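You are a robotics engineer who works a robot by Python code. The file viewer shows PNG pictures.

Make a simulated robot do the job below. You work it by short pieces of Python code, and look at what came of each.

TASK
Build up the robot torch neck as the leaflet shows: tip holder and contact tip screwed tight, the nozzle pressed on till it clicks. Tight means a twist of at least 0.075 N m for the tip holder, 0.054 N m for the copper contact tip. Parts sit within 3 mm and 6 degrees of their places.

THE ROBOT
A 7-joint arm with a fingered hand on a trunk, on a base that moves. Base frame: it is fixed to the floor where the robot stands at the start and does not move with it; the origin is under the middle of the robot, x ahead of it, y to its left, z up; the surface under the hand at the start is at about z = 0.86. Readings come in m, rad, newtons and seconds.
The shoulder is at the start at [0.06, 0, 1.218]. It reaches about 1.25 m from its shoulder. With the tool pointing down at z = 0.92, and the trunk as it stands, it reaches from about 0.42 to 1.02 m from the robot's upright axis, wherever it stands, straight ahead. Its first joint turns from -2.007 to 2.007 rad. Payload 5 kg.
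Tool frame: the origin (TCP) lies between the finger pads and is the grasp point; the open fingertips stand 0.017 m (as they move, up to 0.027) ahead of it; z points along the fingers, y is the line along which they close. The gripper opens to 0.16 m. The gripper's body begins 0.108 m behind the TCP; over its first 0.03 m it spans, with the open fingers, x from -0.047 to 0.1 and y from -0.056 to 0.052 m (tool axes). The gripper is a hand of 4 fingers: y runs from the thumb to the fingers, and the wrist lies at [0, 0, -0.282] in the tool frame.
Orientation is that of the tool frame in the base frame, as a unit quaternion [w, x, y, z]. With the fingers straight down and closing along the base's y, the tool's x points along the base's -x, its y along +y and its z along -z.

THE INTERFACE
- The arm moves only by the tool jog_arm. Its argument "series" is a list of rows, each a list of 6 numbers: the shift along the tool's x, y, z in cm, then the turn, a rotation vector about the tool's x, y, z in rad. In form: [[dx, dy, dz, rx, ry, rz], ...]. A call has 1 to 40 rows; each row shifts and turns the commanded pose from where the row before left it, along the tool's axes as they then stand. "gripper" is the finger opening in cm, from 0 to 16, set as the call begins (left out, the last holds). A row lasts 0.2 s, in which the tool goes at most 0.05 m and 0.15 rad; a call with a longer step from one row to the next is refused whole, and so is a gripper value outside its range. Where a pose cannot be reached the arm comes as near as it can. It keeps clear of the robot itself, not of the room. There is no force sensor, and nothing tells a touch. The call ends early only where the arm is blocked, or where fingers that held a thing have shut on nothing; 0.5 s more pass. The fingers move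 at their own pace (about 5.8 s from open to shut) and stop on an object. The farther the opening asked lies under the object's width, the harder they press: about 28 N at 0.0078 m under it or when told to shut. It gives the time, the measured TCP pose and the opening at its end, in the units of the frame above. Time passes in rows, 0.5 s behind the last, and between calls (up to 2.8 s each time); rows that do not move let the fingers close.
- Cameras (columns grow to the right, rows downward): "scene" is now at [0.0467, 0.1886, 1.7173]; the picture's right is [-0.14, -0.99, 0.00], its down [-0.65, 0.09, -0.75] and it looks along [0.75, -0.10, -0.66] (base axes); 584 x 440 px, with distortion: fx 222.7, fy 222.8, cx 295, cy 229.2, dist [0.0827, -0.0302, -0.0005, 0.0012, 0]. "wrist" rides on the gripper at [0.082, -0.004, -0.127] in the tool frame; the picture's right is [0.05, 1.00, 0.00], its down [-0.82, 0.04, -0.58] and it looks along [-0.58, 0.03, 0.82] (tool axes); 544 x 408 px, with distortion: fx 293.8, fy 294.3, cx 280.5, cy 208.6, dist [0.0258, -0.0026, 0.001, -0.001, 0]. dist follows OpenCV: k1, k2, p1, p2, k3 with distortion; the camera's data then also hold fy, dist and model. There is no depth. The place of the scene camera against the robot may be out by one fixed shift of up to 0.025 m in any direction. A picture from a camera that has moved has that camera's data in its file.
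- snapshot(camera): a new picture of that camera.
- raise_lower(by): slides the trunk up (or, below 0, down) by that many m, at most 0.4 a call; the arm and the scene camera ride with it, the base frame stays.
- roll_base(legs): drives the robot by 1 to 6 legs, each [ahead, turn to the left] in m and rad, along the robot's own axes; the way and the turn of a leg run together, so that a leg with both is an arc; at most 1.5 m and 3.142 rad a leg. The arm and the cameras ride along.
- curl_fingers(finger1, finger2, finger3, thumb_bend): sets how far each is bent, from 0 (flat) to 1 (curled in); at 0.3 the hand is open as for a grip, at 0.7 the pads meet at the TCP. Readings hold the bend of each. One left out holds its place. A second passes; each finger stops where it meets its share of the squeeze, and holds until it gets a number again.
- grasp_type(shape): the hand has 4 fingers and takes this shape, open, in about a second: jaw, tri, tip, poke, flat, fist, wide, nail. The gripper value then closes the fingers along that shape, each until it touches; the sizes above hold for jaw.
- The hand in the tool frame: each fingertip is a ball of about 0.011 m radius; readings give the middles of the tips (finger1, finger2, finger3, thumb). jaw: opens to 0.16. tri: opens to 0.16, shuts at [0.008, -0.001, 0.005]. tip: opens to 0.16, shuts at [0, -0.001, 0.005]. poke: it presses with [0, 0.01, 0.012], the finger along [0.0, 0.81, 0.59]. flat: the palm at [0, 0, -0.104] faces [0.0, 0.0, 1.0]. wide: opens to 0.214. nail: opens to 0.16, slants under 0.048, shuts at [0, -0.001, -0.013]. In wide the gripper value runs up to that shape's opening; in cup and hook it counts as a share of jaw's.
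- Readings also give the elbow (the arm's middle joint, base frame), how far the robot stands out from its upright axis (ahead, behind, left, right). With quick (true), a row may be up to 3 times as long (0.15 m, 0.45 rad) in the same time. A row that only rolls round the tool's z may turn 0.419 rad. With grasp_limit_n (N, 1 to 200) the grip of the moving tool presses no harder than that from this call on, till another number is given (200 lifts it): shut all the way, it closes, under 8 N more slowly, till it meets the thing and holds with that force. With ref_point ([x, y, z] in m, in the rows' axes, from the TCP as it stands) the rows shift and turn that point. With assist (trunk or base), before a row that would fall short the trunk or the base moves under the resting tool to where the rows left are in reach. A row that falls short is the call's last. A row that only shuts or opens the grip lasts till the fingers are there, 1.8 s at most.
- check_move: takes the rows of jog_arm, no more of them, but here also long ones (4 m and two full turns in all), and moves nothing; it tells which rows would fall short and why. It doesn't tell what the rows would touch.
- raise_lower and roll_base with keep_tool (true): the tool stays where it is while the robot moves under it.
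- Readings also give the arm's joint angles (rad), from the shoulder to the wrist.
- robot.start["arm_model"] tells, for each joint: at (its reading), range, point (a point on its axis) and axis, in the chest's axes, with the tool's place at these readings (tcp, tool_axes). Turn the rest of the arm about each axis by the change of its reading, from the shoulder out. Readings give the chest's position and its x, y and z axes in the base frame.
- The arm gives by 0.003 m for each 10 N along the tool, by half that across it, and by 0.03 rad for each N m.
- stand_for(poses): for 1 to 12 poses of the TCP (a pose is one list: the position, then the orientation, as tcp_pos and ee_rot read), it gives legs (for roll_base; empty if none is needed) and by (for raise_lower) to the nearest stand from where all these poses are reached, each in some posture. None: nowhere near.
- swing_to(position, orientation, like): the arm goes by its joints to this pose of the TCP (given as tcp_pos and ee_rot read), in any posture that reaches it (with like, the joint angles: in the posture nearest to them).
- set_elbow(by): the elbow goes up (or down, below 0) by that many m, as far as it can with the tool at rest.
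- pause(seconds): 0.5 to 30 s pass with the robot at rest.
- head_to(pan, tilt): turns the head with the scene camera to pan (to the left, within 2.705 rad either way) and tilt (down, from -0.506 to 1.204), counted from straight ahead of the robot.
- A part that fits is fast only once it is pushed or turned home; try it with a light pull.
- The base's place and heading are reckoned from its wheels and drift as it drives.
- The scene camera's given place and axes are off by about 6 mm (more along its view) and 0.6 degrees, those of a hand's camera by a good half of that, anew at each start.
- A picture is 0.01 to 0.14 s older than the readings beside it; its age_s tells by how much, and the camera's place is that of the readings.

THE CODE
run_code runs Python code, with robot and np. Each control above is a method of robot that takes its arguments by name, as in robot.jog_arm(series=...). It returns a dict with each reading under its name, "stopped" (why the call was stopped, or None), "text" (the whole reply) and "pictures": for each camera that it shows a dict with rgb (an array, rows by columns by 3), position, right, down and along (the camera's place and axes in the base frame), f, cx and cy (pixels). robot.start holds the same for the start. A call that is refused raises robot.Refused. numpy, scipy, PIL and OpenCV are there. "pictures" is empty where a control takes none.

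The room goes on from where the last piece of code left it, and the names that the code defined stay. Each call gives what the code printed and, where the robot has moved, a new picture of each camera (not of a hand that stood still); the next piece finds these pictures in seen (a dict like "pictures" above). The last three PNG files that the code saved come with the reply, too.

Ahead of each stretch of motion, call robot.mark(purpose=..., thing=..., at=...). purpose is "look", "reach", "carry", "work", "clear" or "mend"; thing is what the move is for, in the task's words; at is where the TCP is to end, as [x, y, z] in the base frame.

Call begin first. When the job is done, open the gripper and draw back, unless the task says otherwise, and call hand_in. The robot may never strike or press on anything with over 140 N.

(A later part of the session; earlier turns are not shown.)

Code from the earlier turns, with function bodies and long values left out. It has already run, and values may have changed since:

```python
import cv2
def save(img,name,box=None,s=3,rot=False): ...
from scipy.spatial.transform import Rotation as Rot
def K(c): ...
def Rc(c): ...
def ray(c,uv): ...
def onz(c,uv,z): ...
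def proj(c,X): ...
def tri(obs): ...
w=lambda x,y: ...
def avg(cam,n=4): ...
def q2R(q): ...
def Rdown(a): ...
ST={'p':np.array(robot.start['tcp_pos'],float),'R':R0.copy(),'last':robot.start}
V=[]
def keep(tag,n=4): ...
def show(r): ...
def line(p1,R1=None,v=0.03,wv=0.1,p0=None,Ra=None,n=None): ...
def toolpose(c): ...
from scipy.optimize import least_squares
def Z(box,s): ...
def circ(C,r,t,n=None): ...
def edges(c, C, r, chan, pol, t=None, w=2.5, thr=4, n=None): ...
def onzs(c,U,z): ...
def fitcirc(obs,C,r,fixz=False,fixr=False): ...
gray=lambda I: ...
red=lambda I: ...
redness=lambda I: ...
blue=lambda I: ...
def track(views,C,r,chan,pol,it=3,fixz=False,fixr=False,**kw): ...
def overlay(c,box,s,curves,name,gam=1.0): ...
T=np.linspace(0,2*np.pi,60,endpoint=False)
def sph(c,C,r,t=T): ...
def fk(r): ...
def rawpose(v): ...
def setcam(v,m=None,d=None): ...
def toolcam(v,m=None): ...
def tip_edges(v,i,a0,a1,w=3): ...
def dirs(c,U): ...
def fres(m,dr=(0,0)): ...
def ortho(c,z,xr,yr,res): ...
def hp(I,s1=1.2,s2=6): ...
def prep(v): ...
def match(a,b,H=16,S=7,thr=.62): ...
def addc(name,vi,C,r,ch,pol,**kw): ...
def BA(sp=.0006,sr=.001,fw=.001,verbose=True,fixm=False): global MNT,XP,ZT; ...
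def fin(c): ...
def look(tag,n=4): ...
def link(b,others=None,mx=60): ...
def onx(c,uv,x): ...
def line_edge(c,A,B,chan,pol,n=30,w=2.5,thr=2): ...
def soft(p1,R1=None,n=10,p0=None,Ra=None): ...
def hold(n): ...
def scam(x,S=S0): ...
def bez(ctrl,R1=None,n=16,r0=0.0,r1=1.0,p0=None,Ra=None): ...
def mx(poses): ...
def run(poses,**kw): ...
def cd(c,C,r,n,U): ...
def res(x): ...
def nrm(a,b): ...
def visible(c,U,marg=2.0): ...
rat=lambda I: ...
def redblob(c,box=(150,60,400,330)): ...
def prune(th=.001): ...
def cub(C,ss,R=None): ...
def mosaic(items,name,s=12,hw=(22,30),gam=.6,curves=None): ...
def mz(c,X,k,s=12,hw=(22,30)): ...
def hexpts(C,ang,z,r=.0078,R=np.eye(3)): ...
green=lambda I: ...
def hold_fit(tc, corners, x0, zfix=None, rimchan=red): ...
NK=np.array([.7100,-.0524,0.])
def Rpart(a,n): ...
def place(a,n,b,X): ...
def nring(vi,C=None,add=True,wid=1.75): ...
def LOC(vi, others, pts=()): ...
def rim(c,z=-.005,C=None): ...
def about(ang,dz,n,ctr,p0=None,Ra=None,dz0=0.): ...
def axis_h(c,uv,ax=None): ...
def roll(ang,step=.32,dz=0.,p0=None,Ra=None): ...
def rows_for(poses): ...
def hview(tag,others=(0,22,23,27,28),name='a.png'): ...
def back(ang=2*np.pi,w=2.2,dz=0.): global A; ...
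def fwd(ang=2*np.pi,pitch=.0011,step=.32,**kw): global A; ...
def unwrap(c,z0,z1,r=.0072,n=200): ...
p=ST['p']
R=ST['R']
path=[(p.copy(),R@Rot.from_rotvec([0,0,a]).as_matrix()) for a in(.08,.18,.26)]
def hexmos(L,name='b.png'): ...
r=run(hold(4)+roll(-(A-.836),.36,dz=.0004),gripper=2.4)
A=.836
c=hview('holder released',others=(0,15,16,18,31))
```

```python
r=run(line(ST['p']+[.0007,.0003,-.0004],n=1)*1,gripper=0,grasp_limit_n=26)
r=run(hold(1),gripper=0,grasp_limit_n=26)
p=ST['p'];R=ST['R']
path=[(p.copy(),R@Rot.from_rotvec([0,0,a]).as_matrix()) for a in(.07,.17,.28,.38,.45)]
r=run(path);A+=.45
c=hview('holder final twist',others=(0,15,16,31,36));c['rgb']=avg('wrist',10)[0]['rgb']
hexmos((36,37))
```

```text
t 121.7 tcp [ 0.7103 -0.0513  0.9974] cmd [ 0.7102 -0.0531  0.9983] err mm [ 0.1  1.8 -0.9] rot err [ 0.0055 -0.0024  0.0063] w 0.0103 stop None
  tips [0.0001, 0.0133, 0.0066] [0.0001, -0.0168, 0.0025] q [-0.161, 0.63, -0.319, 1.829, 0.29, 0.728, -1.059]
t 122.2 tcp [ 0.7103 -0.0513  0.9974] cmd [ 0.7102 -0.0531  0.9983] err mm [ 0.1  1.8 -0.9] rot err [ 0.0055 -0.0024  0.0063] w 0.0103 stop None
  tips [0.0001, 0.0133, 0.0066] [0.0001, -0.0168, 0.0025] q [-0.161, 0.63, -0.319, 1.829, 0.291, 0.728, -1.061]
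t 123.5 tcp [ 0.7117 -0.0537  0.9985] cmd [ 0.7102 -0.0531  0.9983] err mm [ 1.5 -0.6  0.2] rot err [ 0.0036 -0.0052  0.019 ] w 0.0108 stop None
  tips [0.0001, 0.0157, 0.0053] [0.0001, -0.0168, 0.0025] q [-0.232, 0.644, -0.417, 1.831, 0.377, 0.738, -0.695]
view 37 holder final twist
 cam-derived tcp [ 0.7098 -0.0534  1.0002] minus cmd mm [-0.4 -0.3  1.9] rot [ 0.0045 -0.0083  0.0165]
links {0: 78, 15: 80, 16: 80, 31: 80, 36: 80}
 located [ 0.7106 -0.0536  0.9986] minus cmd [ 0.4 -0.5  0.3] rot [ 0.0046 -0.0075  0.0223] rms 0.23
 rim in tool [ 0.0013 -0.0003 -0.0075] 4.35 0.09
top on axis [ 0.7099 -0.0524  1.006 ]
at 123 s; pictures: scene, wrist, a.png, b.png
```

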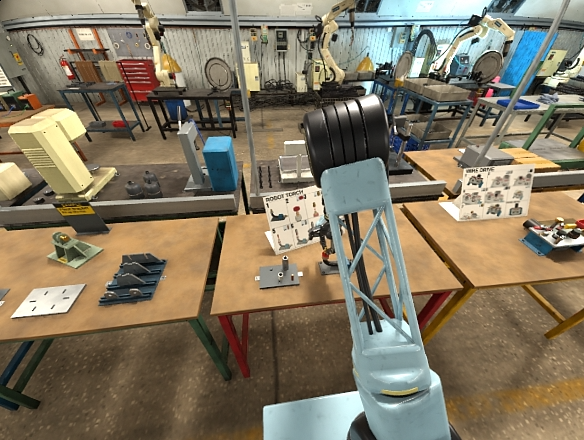

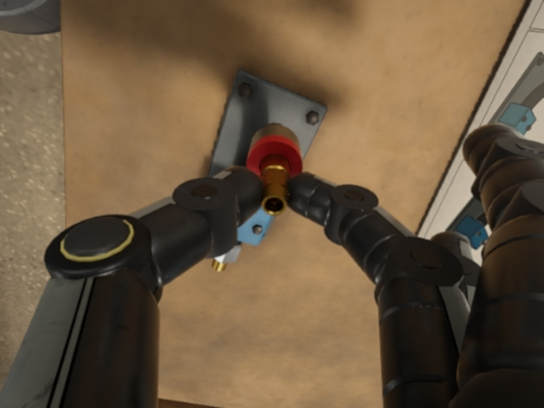

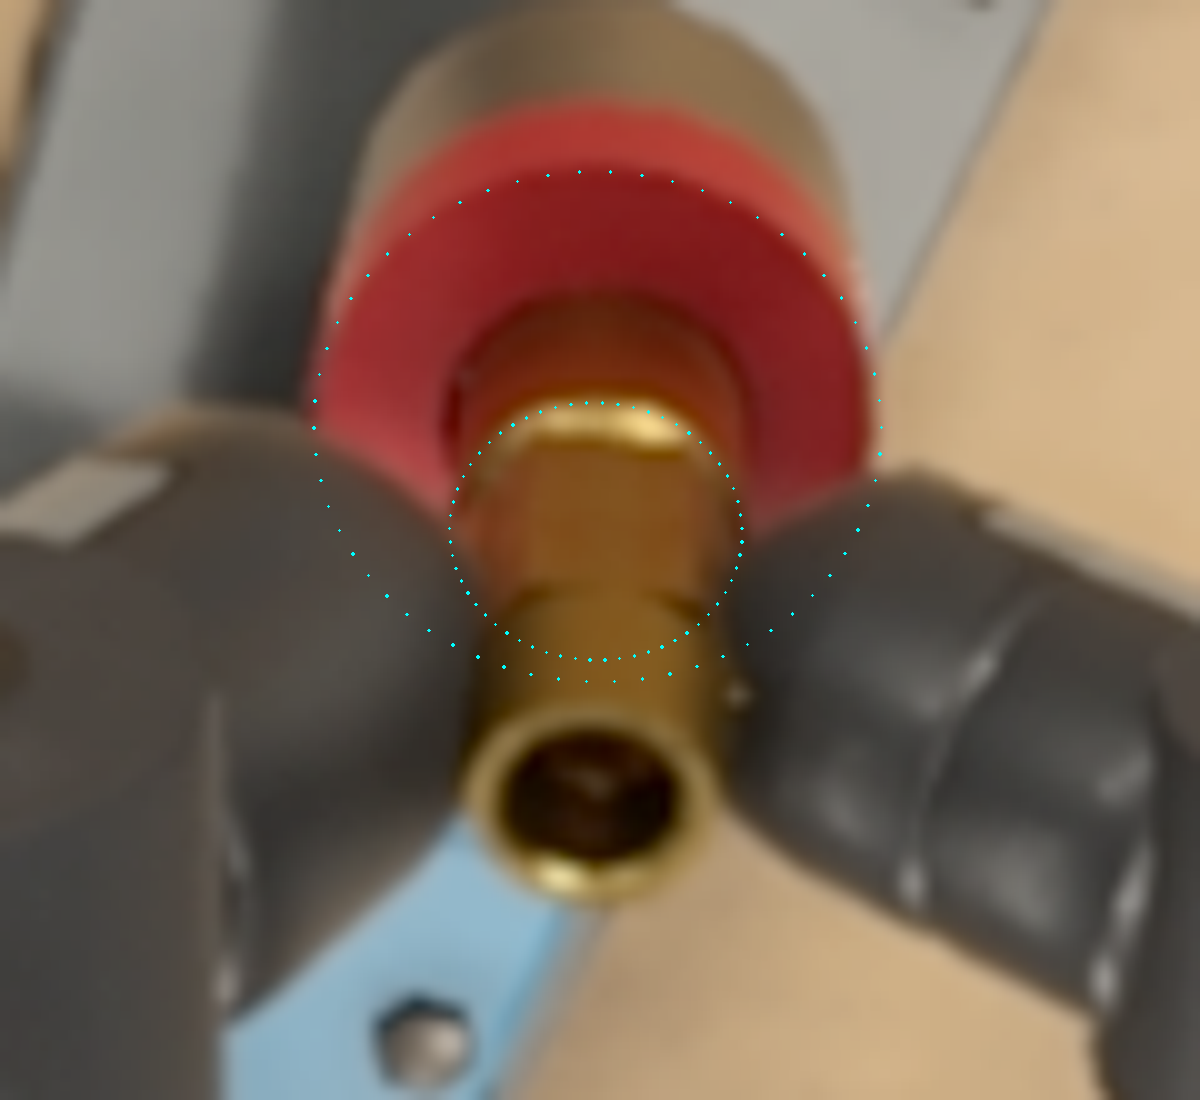

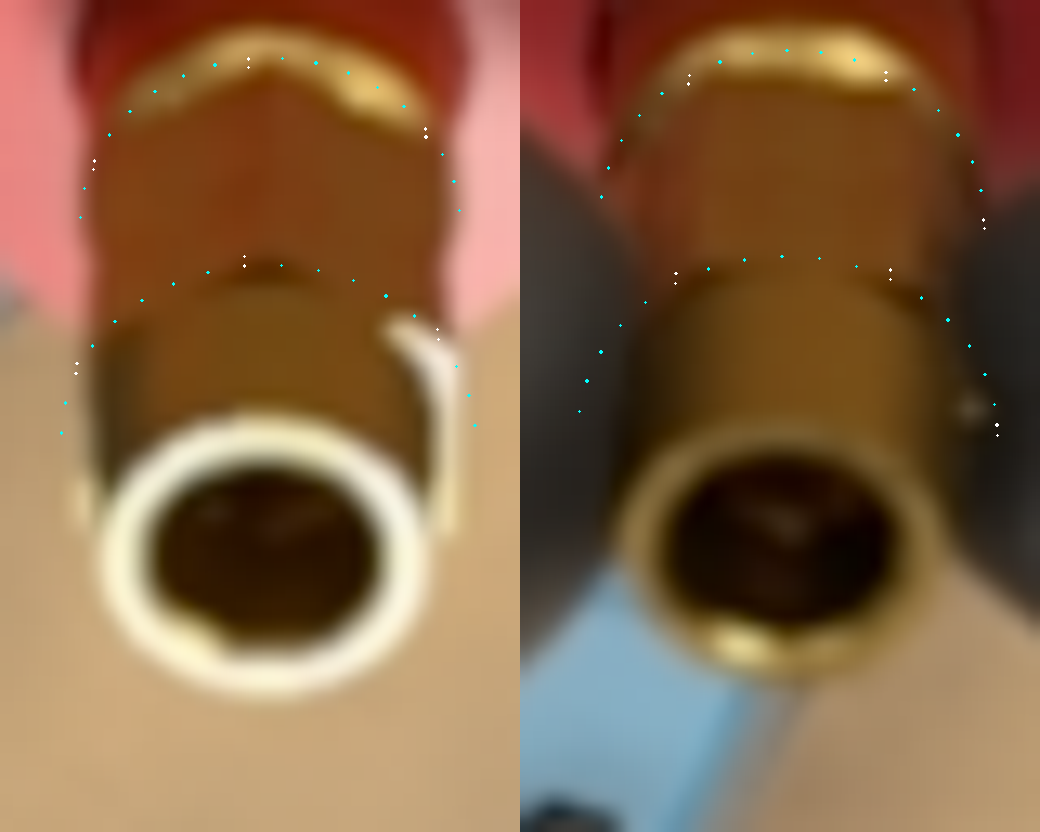

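```python
g11=mz(V[11],XP['diff']-[0,0,.015],1,6,(45,45));g9=mz(V[9],XP['diff']-[0,0,.015],0,6,(45,45));print('peg',tri([(V[11],g11(772,100)),(V[9],g9(372,108))]))
robot.mark(purpose='clear',thing='tip holder',at=[.71,-.053,1.03])
r=run(hold(2)+line(ST['p']+[0,0,.034],n=4),gripper=3.2)
AD=1.25;nD=np.array([0,-.055,1.]);nD/=np.linalg.norm(nD)
D=XP['diff'].copy()
pD,RD=place(AD,nD,[0,-.0005,.005],[D[0],D[1],.8945])
robot.mark(purpose='reach',thing='white gas diffuser',at=[float(x) for x in pD])
path=bez([[.675,.04,1.045],pD+[-.005,0,.14],pD+[0,0,.026]],RD,n=14)
print(mx(path),[tuple(np.round(p,3).tolist()) for p,R in path])
r=run(path)
c=look('above diffuser');vi=len(V)-1
addc('diff',vi,XP['diff'],.0115,blue,-1,w=3.5,thr=8);link(vi,[0,1,3,6,13,19]);prune(.0025);BA(verbose=False);prune();print(c['p'],c['p']-ST['p'],'diff grip pt in tool',c['Rt'].T@(XP['diff']-[0,0,.008]-c['p']))
save(c['rgb'],'a.png',(170,100,390,260),6)
```

```text
peg (array([0.6581, 0.1667, 0.8777]), [array([0.15, 0.18]), array([-0.01, -0.26])])
t 126.2 tcp [ 0.7092 -0.0525  1.0317] cmd [ 0.7102 -0.0531  1.0323] err mm [-1.   0.6 -0.6] rot err [0.0056 0.0008 0.0074] w 0.0326 stop None
  tips [0.0002, 0.0265, 0.0057] [0.0003, -0.0288, 0.004] q [-0.248, 0.604, -0.438, 1.813, 0.347, 0.803, -0.658]
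(14, np.float64(2.9485017603449775), np.float64(0.005840840762265303)) [(0.709, -0.049, 1.033), (0.705, -0.037, 1.034), (0.699, -0.019, 1.036), (0.692, 0.004, 1.037), (0.686, 0.031, 1.037), (0.68, 0.06, 1.033), (0.676, 0.088, 1.026), (0.673, 0.113, 1.015), (0.671, 0.133, 1.0), (0.671, 0.147, 0.981), (0.671, 0.155, 0.962), (0.671, 0.159, 0.943), (0.672, 0.16, 0.93), (0.672, 0.16, 0.926)]
t 129.5 tcp [0.672  0.1593 0.9248] cmd [0.6721 0.1596 0.9255] err mm [-0.1 -0.3 -0.7] rot err [-0.0037  0.0027  0.0045] w 0.0326 stop None
  tips [0.0002, 0.0265, 0.0057] [0.0003, -0.0288, 0.004] q [-0.517, 0.702, -0.332, 1.934, 0.435, 0.522, -0.436]
view 38 above diffuser
 cam-derived tcp [0.6701 0.1591 0.9262] minus cmd mm [-1.9 -0.6  0.7] rot [-0.0043  0.0011  0.0047]
diff 38 [0.6708 0.159  0.9023] 11.55 0.11 48
links {0: 60, 1: 38, 3: 32, 6: 13, 13: 22, 19: 21}
mount [-0.0037  0.0022  0.0066  0.     -0.0002 -0.0099] sd [0.0002 0.0002 0.0004 0.0002 0.0002 0.0009] dr [-0.0009 -0.0002] ZT 0.8613 0.0004 rms [0.55, 0.6, 0.33, 1.07, 0.51]
ring [0.6661 0.2403 0.8819] [0.3 0.2 0.5]
holder [0.7119 0.2265 0.8972] [0.3 0.2 0.4]
tipc [0.6567 0.1082 0.91  ] [0.2 0.2 0.5]
diff [0.6715 0.1598 0.9031] [0.2 0.2 0.4]
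noz [0.7268 0.1322 0.9491] [0.2 0.2 0.4]
ring2 [0.6632 0.24   0.882 ] [0.5 0.3 1. ]
stud [ 0.7096 -0.0519  0.9917] [0.3 0.2 0.5]
shoulder [ 0.7094 -0.0518  0.9814] [0.2 0.2 0.6]
collar [ 0.7096 -0.0517  0.9613] [0.5 0.4 1.3]
nb1 [ 0.6798 -0.0435  0.8718] [0.3 0.4 0.7]
bolt [ 0.6907 -0.1443  0.9097] [0.5 1.  1.7]
nring [ 0.7095 -0.052   0.9702] [0.3 0.9 2. ]
[0.6709 0.1595 0.9265] [-0.0011 -0.0001  0.0009] diff grip pt in tool [ 0.0002 -0.0009  0.0314]
at 129 s; pictures: scene, wrist, a.png
```

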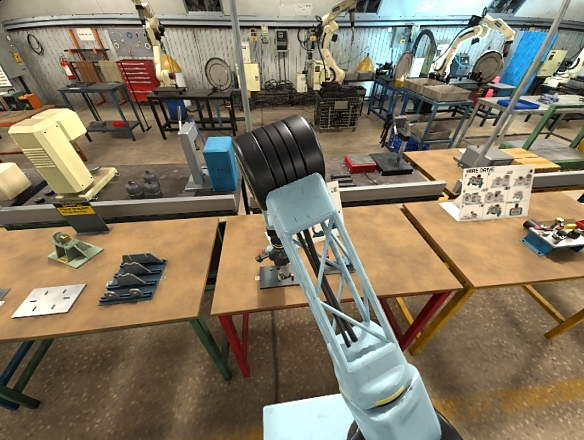

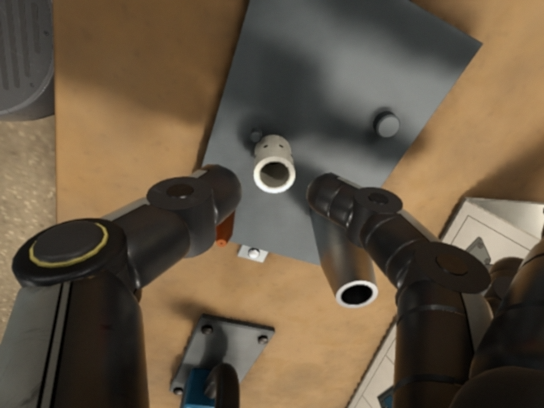

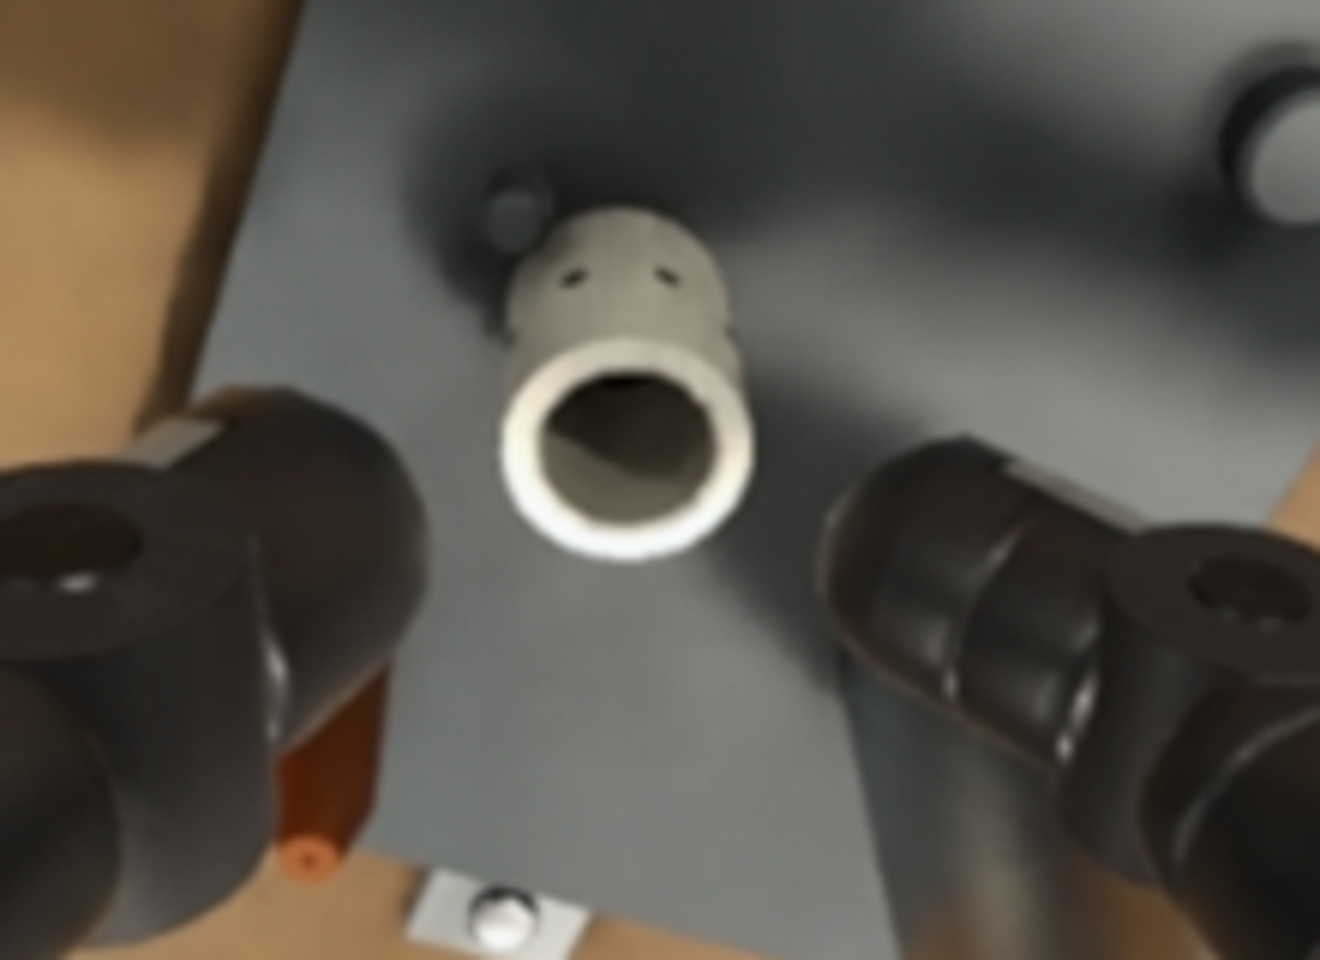

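```python
NK=np.array([.7095,-.0519,0.])
r=run(soft([ST['p'][0]+.0010,ST['p'][1]+.0005,.8995],n=6))
r=run(hold(1),gripper=0,grasp_limit_n=7.5)
c=look('diffuser gripped');vi=len(V)-1;tc=toolcam(c)
LOC(vi,[0,3,13,19,38]);D=XP['diff']
X=c['Rt'].T@(D-c['p']);print('diff top in tool',X)
overlay(c,(225,135,325,245),10,[(proj(c,circ(D,.0115,T)),'cyan'),(proj(c,circ(D-[0,0,.03],.0115,T)),'cyan')],'a.png',.7)
```

```text
t 130.8 tcp [0.6703 0.1602 0.9   ] cmd [0.6731 0.1601 0.8995] err mm [-2.8  0.1  0.5] rot err [-0.0053  0.004   0.0029] w 0.0326 stop None
  tips [0.0002, 0.0265, 0.0057] [0.0003, -0.0288, 0.004] q [-0.496, 0.742, -0.304, 1.93, 0.449, 0.482, -0.449]
t 132.3 tcp [0.6703 0.1601 0.9002] cmd [0.6731 0.1601 0.8995] err mm [-2.8 -0.   0.7] rot err [-0.0033 -0.0001  0.0045] w 0.0177 stop None
  tips [-0.0002, 0.0183, 0.0064] [-0.0004, -0.0229, 0.0042] q [-0.496, 0.742, -0.304, 1.93, 0.449, 0.482, -0.449]
view 39 diffuser gripped
 cam-derived tcp [0.6715 0.1607 0.9008] minus cmd mm [-1.5  0.5  1.3] rot [-0.0061  0.0005  0.0028]
links {0: 65, 3: 28, 13: 18, 19: 17, 38: 77}
 located [0.6713 0.1601 0.9009] minus cmd [-1.7 -0.   1.4] rot [-0.0045  0.0016  0.0031] rms 0.27
diff top in tool [-0.0004  0.0002 -0.0021]
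at 132 s; pictures: scene, wrist, a.png
```

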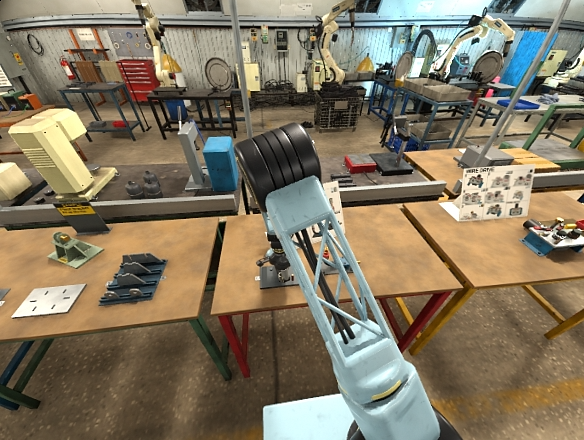

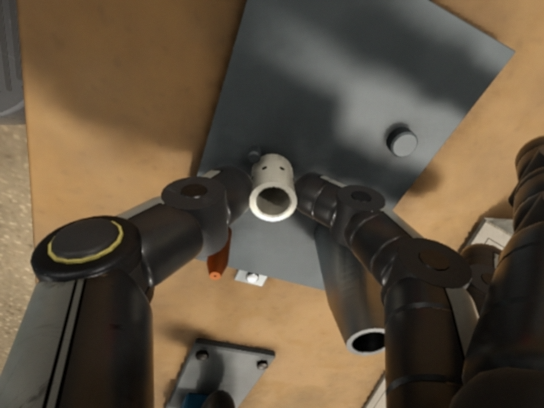

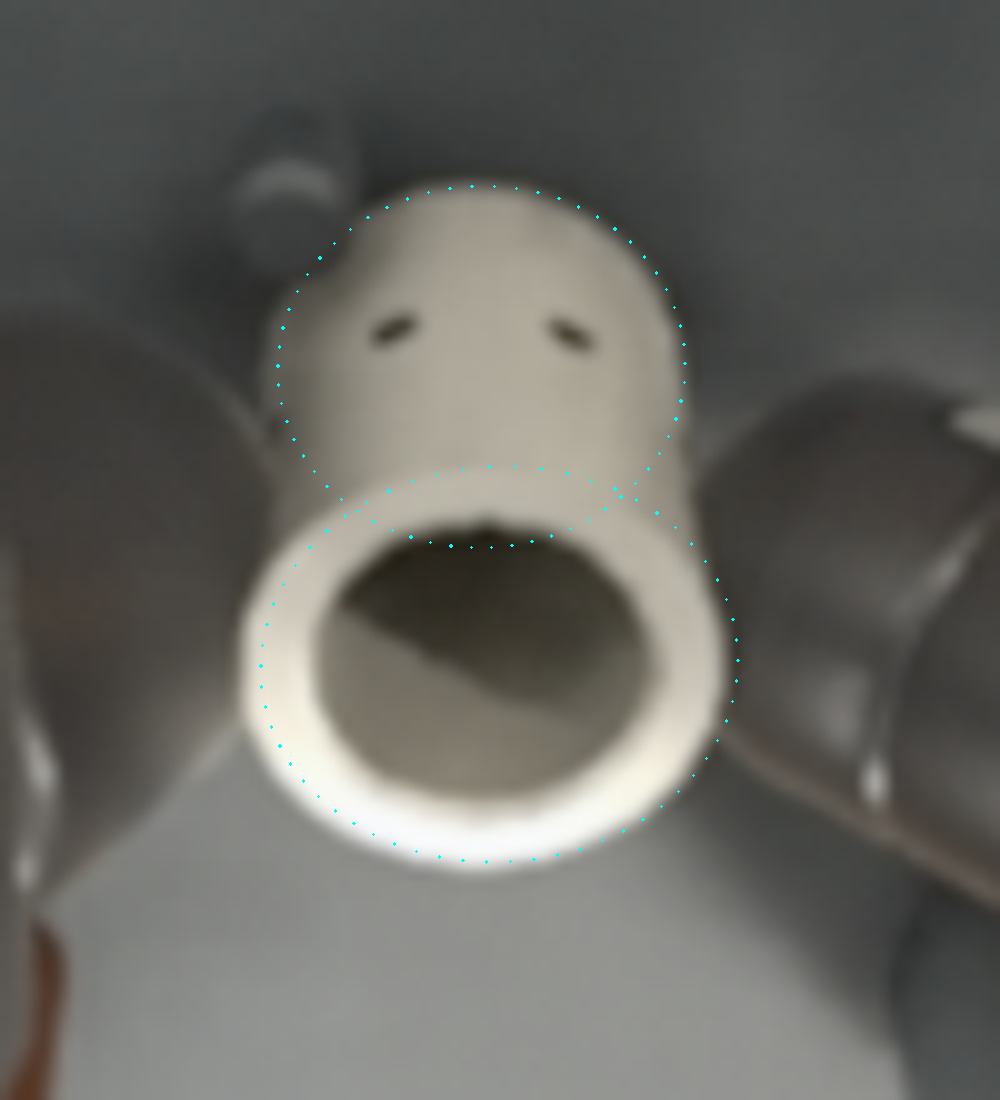

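```python
def tube_fit(c,x0,ro,ri,L,rb=None,ch=blue,thr=6,polb=-1,w=3):
    tc=toolcam(c);x=np.array(x0,float);rb=ro if rb is None else rb
    for it in range(4):
        n=nrm(x[3],x[4])
        U1=edges(tc,x[:3],ri,ch,1,n=n,w=w,t=np.linspace(-1.3,1.3,24),thr=thr)
        U2=edges(tc,x[:3],ro,ch,-1,n=n,w=w,t=np.linspace(1.3,2*np.pi-1.3,36),thr=thr)
        U3=edges(tc,x[:3]+n*L,rb,ch,polb,n=n,w=w,t=np.linspace(-1.35,1.35,30),thr=thr)
        f=least_squares(lambda y:np.r_[cd(tc,y[:3],y[5],nrm(*y[3:5]),U1),cd(tc,y[:3],ro+y[6],nrm(*y[3:5]),U2),cd(tc,y[:3]+nrm(*y[3:5])*L,rb+y[6],nrm(*y[3:5]),U3),(y[2]-x0[2])*5000],np.r_[x,ri,0],x_scale=[1e-3]*3+[.1]*2+[1e-3]*2,loss='soft_l1',f_scale=.2);x=f.x[:5]
    n=nrm(*x[3:5]);print('top',x[:3],'axis',n,'bottom',x[:3]+n*L,'r',f.x[5],ro+f.x[6],'rms',f.fun.std().round(2),len(U1),len(U2),len(U3));return x[:3],n,x[:3]+n*L
tube_fit(V[39],[-.0004,-.0005,-.0021,0,-.055],.0116,.0083,.03)
robot.mark(purpose='carry',thing='white gas diffuser',at=[.7095,-.0519,.997])
p0=ST['p'].copy()
path=bez([p0+[0,0,.16],[.68,.10,1.085],[.7100,-.0522,1.056]],None,n=17);print(mx(path),[tuple(np.round(p,3).tolist()) for p,R in path])
r=run(path)
c=look('diffuser above neck');vi=len(V)-1;tc=toolcam(c)
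LOC(vi,[0,15,31,36,37]);tD,nD,bD=tube_fit(c,[-.0004,-.0005,-.0021,0,-.055],.0116,.0083,.03)
o=track([c],NK+[0,0,1.0068],.0043,red,1,fixz=True,w=3,t=np.linspace(-1.9,1.9,36)+np.pi-AD);print('holder top',o[:3])
print('bottom',c['p']+c['Rt']@bD,'axis',c['Rt']@nD)
overlay(c,(225,110,325,235),9,[(proj(c,circ(NK+[0,0,1.0068],.0043,T)),'cyan'),(proj(tc,circ(bD,.0116,T,nD)),'lime'),(proj(tc,circ(tD,.0116,T,nD)),'lime')],'a.png',.7)
```

```text
top [-0.0004 -0.0007 -0.0021] axis [-0.0125 -0.0379  0.9992] bottom [-0.0008 -0.0018  0.0279] r 0.008337627733687085 0.011633369166481264 rms 0.27 24 36 30
(17, np.float64(2.555905808318482), np.float64(0.0)) [(0.673, 0.16, 0.904), (0.673, 0.16, 0.917), (0.673, 0.159, 0.936), (0.674, 0.157, 0.959), (0.674, 0.152, 0.983), (0.675, 0.145, 1.006), (0.677, 0.134, 1.026), (0.679, 0.12, 1.042), (0.682, 0.102, 1.054), (0.685, 0.08, 1.062), (0.69, 0.056, 1.066), (0.694, 0.031, 1.066), (0.699, 0.006, 1.065), (0.703, -0.016, 1.062), (0.707, -0.035, 1.059), (0.709, -0.048, 1.057), (0.71, -0.052, 1.056)]
t 136.2 tcp [ 0.7098 -0.0525  1.0571] cmd [ 0.71   -0.0522  1.056 ] err mm [-0.2 -0.3  1.1] rot err [-0.0017 -0.0012  0.0046] w 0.018 stop None
  tips [-0.0002, 0.0183, 0.0064] [-0.0004, -0.0229, 0.0042] q [-0.257, 0.548, -0.445, 1.847, 0.358, 0.775, -0.705]
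view 40 diffuser above neck
 cam-derived tcp [ 0.7081 -0.0511  1.0576] minus cmd mm [-1.9  1.1  1.6] rot [-0.0018 -0.      0.0057]
links {0: 80, 15: 80, 31: 80, 36: 80, 37: 80}
 located [ 0.7088 -0.0515  1.0571] minus cmd [-1.2  0.7  1.1] rot [-0.0028  0.0007  0.0031] rms 0.22
top [-0.0003 -0.0008 -0.0021] axis [-0.0105 -0.0348  0.9993] bottom [-0.0006 -0.0018  0.0279] r 0.008306520745543614 0.01163568769333028 rms 0.16 24 36 30
holder top (array([ 0.7097, -0.0532,  1.0068]), np.float64(0.005498979966410698), np.float64(0.46980340614243404))
bottom [ 0.7087 -0.0522  1.0291] axis [ 0.0217 -0.0064 -0.9997]
at 136 s; pictures: scene, wrist, a.png
```

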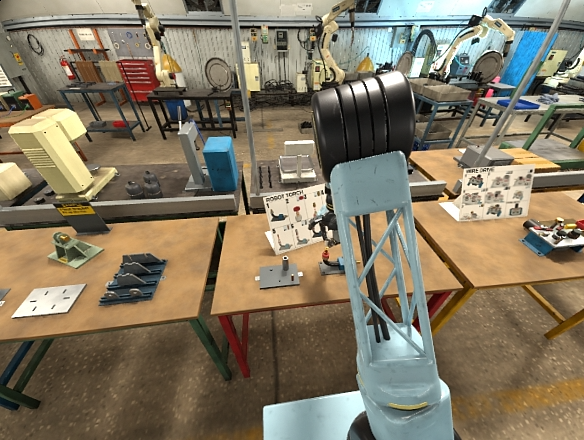

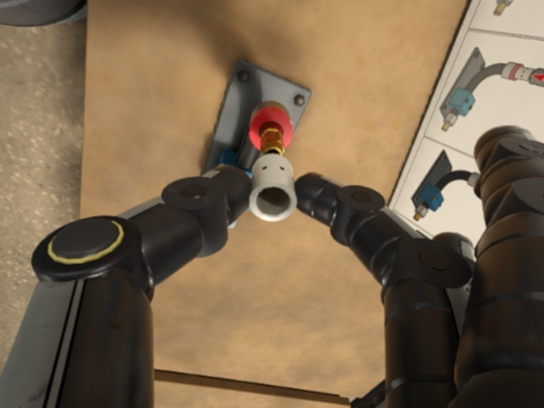

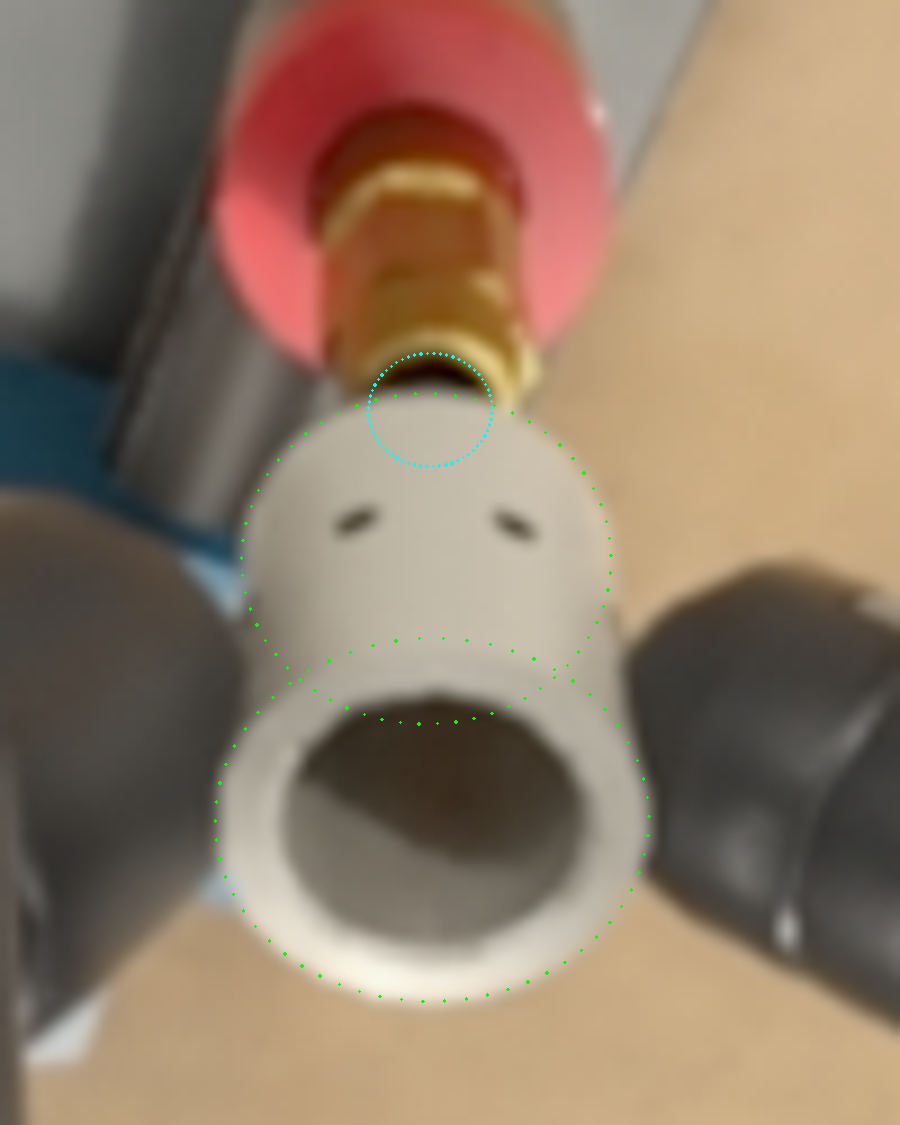

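```python
nD=np.array([-.006,-.037,1.]);bD=np.array([-.00055,-.0018,.0279])
p,R=place(AD,nD,bD,NK+[.0008,-.0007,1.0015])
r=run(soft(p,R,n=7))
def dview(tag,others=(0,15,31,36,37,40)):
    c=look(tag);vi=len(V)-1;tc=toolcam(c)
    LOC(vi,list(others));t_,n_,b_=tube_fit(c,[-.0004,-.0007,-.0021,-.01,-.037],.0116,.0083,.03)
    print('bottom',c['p']+c['Rt']@b_,'axis',c['Rt']@n_)
    overlay(c,(225,115,325,240),9,[(proj(c,circ(NK+[0,0,.961],.016,T)),'cyan'),(proj(c,circ(XP['shoulder'],.0078,T)),'cyan'),(proj(tc,circ(b_,.0116,T,n_)),'lime'),(proj(tc,circ(t_,.0116,T,n_)),'lime')],'a.png',.7);return c
c=dview('diffuser on nose')
```

```text
t 137.8 tcp [ 0.7117 -0.052   1.028 ] cmd [ 0.7109 -0.052   1.0295] err mm [ 0.8 -0.  -1.5] rot err [-0.0039 -0.0062  0.0045] w 0.0175 stop None
  tips [0.0007, 0.0193, 0.0073] [-0.0003, -0.0222, 0.0037] q [-0.239, 0.592, -0.424, 1.845, 0.374, 0.745, -0.716]
view 41 diffuser on nose
 cam-derived tcp [ 0.7104 -0.0523  1.0304] minus cmd mm [-0.5 -0.3  0.9] rot [-0.0034 -0.008   0.0033]
links {0: 80, 15: 80, 31: 80, 36: 80, 37: 80, 40: 80}
 located [ 0.7113 -0.0509  1.0296] minus cmd [0.4 1.1 0.1] rot [-0.0025 -0.0078  0.0028] rms 0.19
top [-0.0003  0.0002 -0.0021] axis [-0.003  -0.0753  0.9972] bottom [-0.0004 -0.002   0.0278] r 0.008295587156371107 0.011602041588356203 rms 0.1 24 36 30
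bottom [ 0.7107 -0.0516  1.0017] axis [-0.0296 -0.0119 -0.9995]
at 138 s; pictures: scene, wrist, a.png
```

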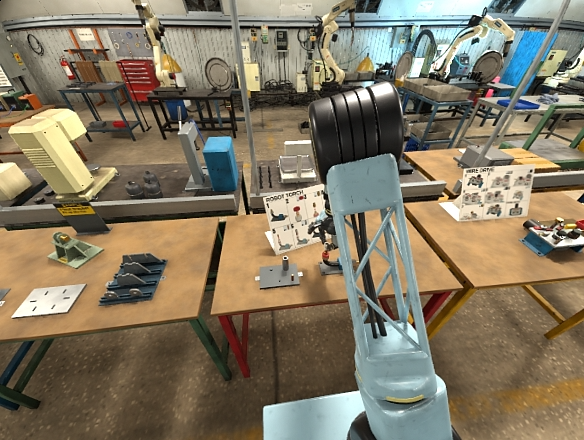

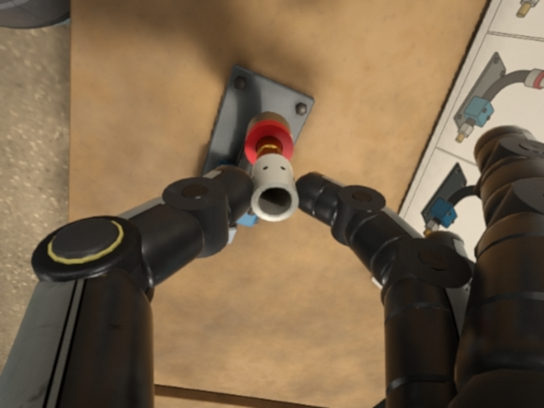

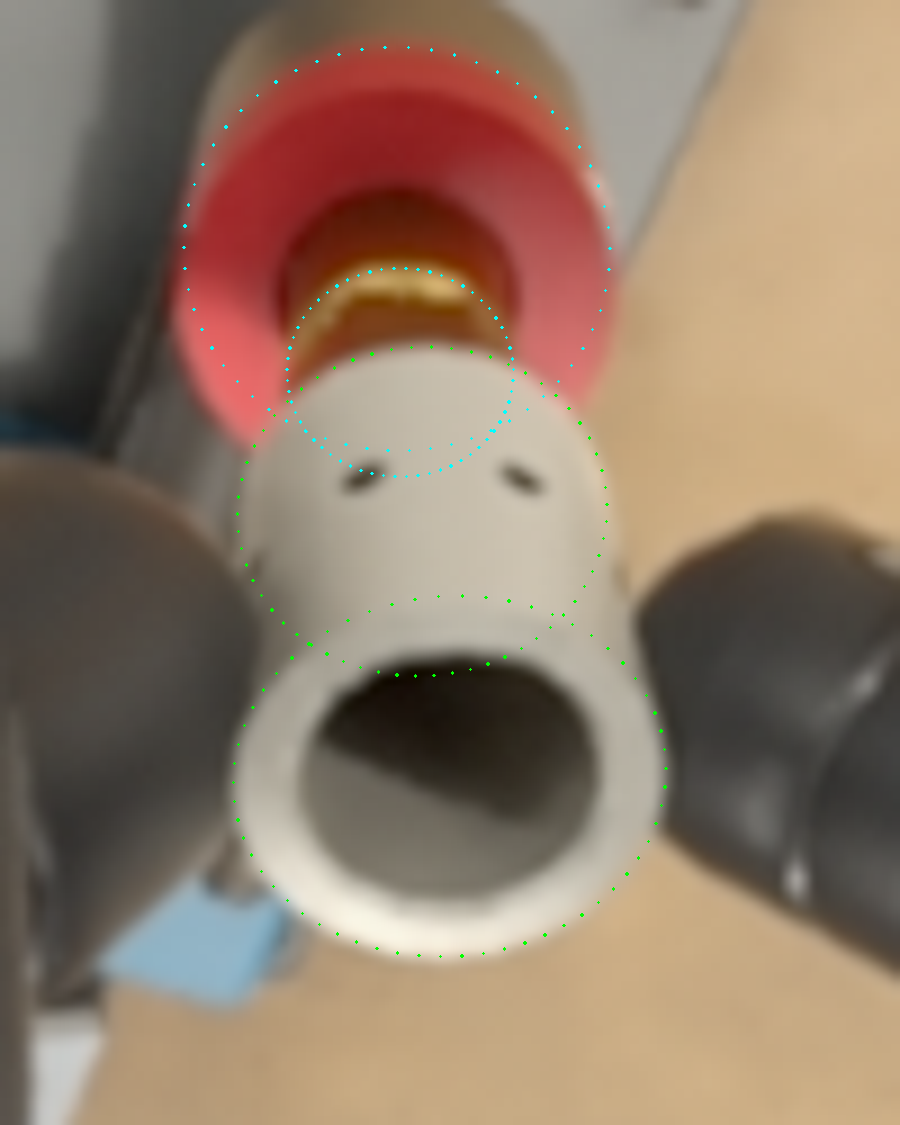

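```python
def correct(c,b_,n_,target,k=1.0):
    # rotate about the part's end so its axis is vertical, and shift the end to target
    B=c['p']+c['Rt']@b_;ax=c['Rt']@n_;ax/=np.linalg.norm(ax);M=Rot.from_rotvec(k*np.cross(ax,[0,0,-1.])).as_matrix()
    R=M@ST['R'];Bc=ST['p']+ST['R']@b_+(np.array(target)-B);return Bc-R@b_,R
nD=np.array([-.003,-.0753,.9972]);bD=np.array([-.0004,-.002,.0278])
p,R=correct(c,bD,nD,NK+[.0003,0,1.0005],.8)
r=run(line(p,R,n=2))
c=dview('diffuser lined up')
```

```text
t 138.5 tcp [ 0.7096 -0.0527  1.0269] cmd [ 0.7094 -0.0526  1.0283] err mm [ 0.2 -0.1 -1.4] rot err [-0.0007  0.0009  0.0046] w 0.0175 stop None
  tips [0.0007, 0.0193, 0.0073] [-0.0003, -0.0222, 0.0037] q [-0.223, 0.583, -0.41, 1.861, 0.391, 0.723, -0.738]
view 42 diffuser lined up
 cam-derived tcp [ 0.7091 -0.053   1.0282] minus cmd mm [-0.2 -0.4 -0. ] rot [-0.0017 -0.001   0.005 ]
links {0: 80, 15: 80, 31: 80, 36: 80, 37: 80, 40: 80}
 located [ 0.7102 -0.0516  1.0281] minus cmd [ 0.8  1.  -0.2] rot [-0.0005 -0.0008  0.0032] rms 0.21
top [-0.0003  0.0002 -0.0021] axis [-0.0038 -0.0755  0.9971] bottom [-0.0004 -0.0021  0.0278] r 0.008285079388993819 0.011600701055951726 rms 0.1 24 36 30
bottom [ 0.71   -0.0519  1.0002] axis [-0.0129 -0.0011 -0.9999]
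at 139 s; pictures: scene, wrist, a.png
```

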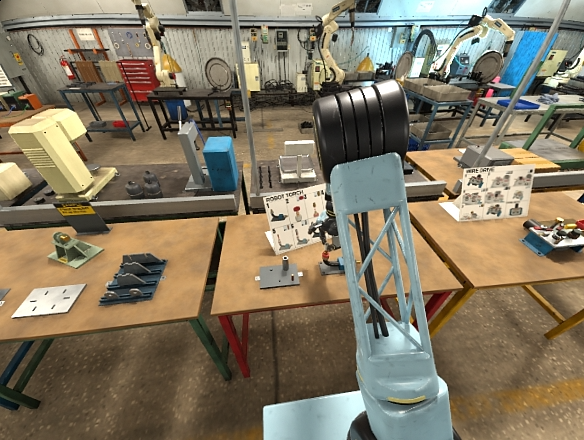

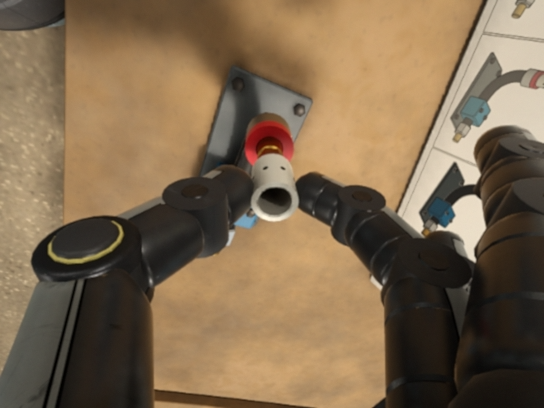

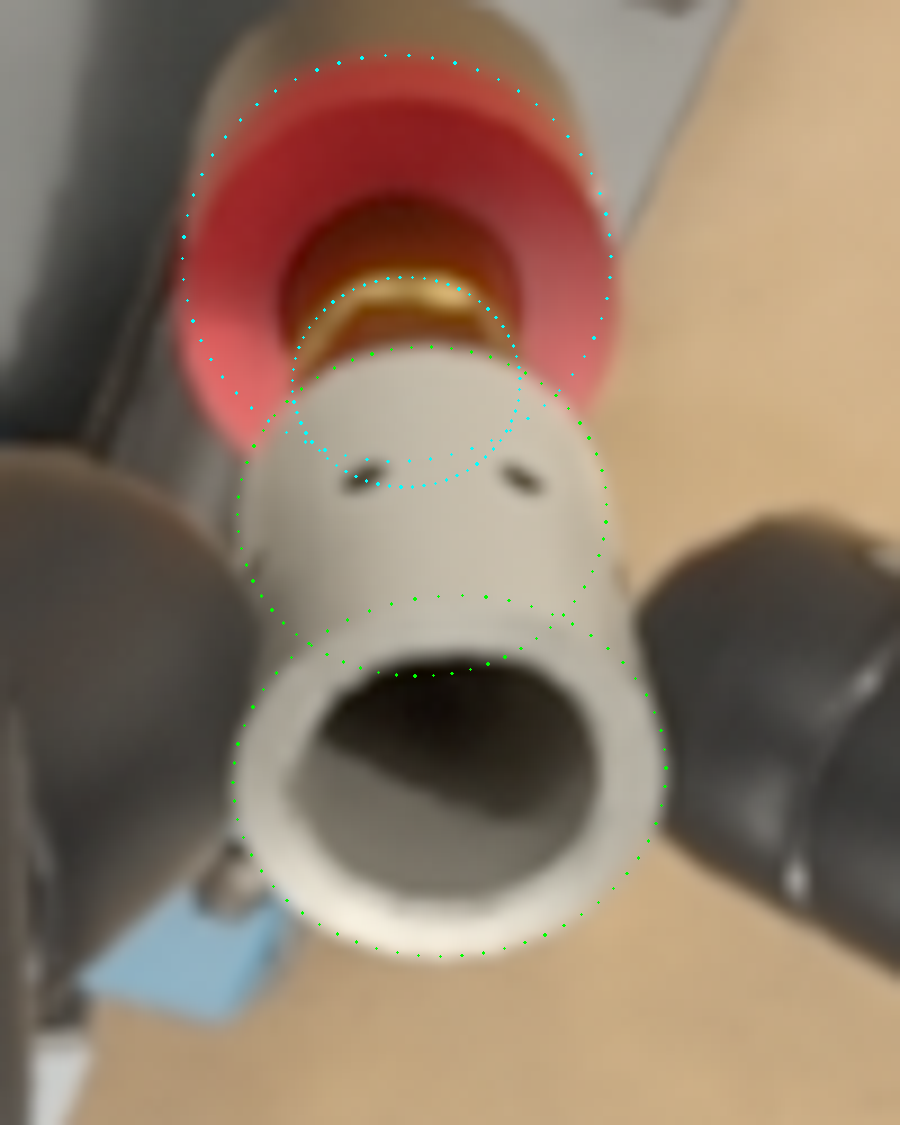

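```python
p1=ST['p']+[-.0005,0,0]
r=run([(p1,ST['R'])]+line(p1+[0,0,-.006],n=4,p0=p1))
c=dview('diffuser over hex')
if c['p'][2]-ST['p'][2]<.0008:
    r=run(soft(ST['p']+[0,0,-.0165],n=6))
    c=dview('diffuser over stem')
```

```text
t 139.9 tcp [ 0.7084 -0.0517  1.0231] cmd [ 0.7089 -0.0526  1.0223] err mm [-0.5  0.9  0.8] rot err [-0.0007  0.0009  0.0046] w 0.0175 stop None
  tips [0.0007, 0.0193, 0.0073] [-0.0003, -0.0222, 0.0037] q [-0.22, 0.586, -0.407, 1.866, 0.394, 0.712, -0.742]
view 43 diffuser over hex
 cam-derived tcp [ 0.7077 -0.0526  1.0245] minus cmd mm [-1.2  0.   2.2] rot [-0.0004  0.0008  0.0036]
links {0: 80, 15: 80, 31: 80, 36: 80, 37: 80, 40: 80}
 located [ 0.7088 -0.0514  1.0232] minus cmd [-0.1  1.2  0.9] rot [-0.     -0.0005  0.0033] rms 0.23
top [-0.0002  0.0002 -0.0021] axis [-0.0289 -0.0625  0.9976] bottom [-0.0011 -0.0017  0.0278] r 0.008229350125215485 0.011642421769599908 rms 0.18 24 36 28
bottom [ 0.7091 -0.0522  0.9953] axis [ 0.0071 -0.0203 -0.9998]
at 140 s; pictures: scene, wrist, a.png
```

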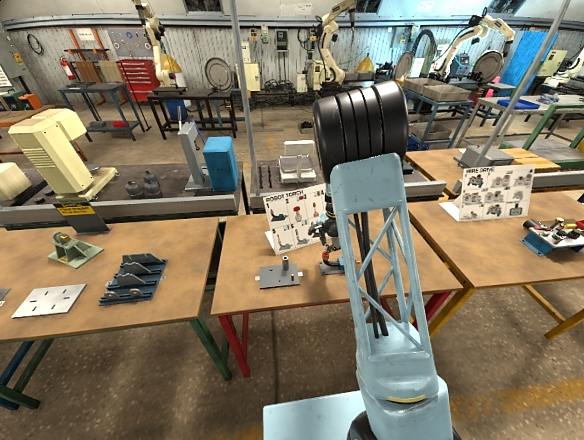

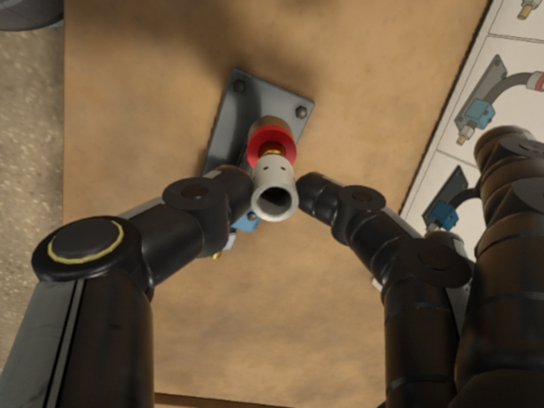

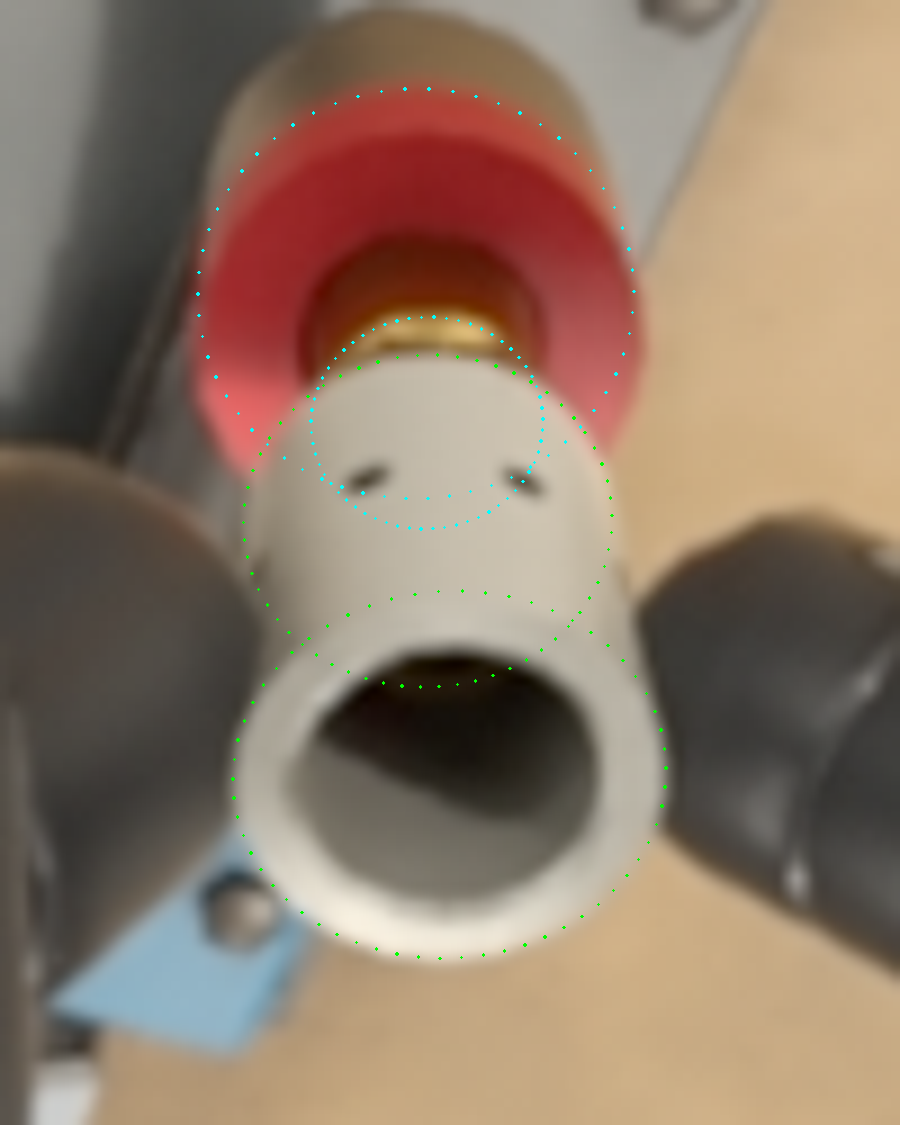

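```python
p1=ST['p']+[.0003,-.0007,-.001]
r=run([(p1,ST['R'])]+soft(p1+[0,0,-.016],n=6,p0=p1))
c=dview('diffuser over stem')
```

```text
t 141.6 tcp [ 0.7101 -0.0518  1.004 ] cmd [ 0.7092 -0.0533  1.0053] err mm [ 0.9  1.5 -1.3] rot err [ 0.0013 -0.0031  0.0046] w 0.0175 stop None
  tips [0.0007, 0.0193, 0.0073] [-0.0003, -0.0222, 0.0037] q [-0.206, 0.609, -0.389, 1.873, 0.407, 0.682, -0.754]
view 44 diffuser over stem
 cam-derived tcp [ 0.7093 -0.0525  1.0051] minus cmd mm [ 0.2  0.8 -0.1] rot [-0.0004 -0.001   0.0054]
links {0: 80, 15: 80, 31: 80, 36: 80, 37: 80, 40: 80}
 located [ 0.7088 -0.0519  1.0055] minus cmd [-0.3  1.4  0.2] rot [-0.     -0.001   0.0038] rms 0.2
top [-0.0003  0.0002 -0.0021] axis [-0.0144 -0.0528  0.9985] bottom [-0.0007 -0.0014  0.0279] r 0.008339896579496806 0.01165012807912914 rms 0.18 24 34 30
bottom [ 0.7094 -0.0523  0.9776] axis [ 0.0123 -0.0035 -0.9999]
at 142 s; pictures: scene, wrist, a.png
```

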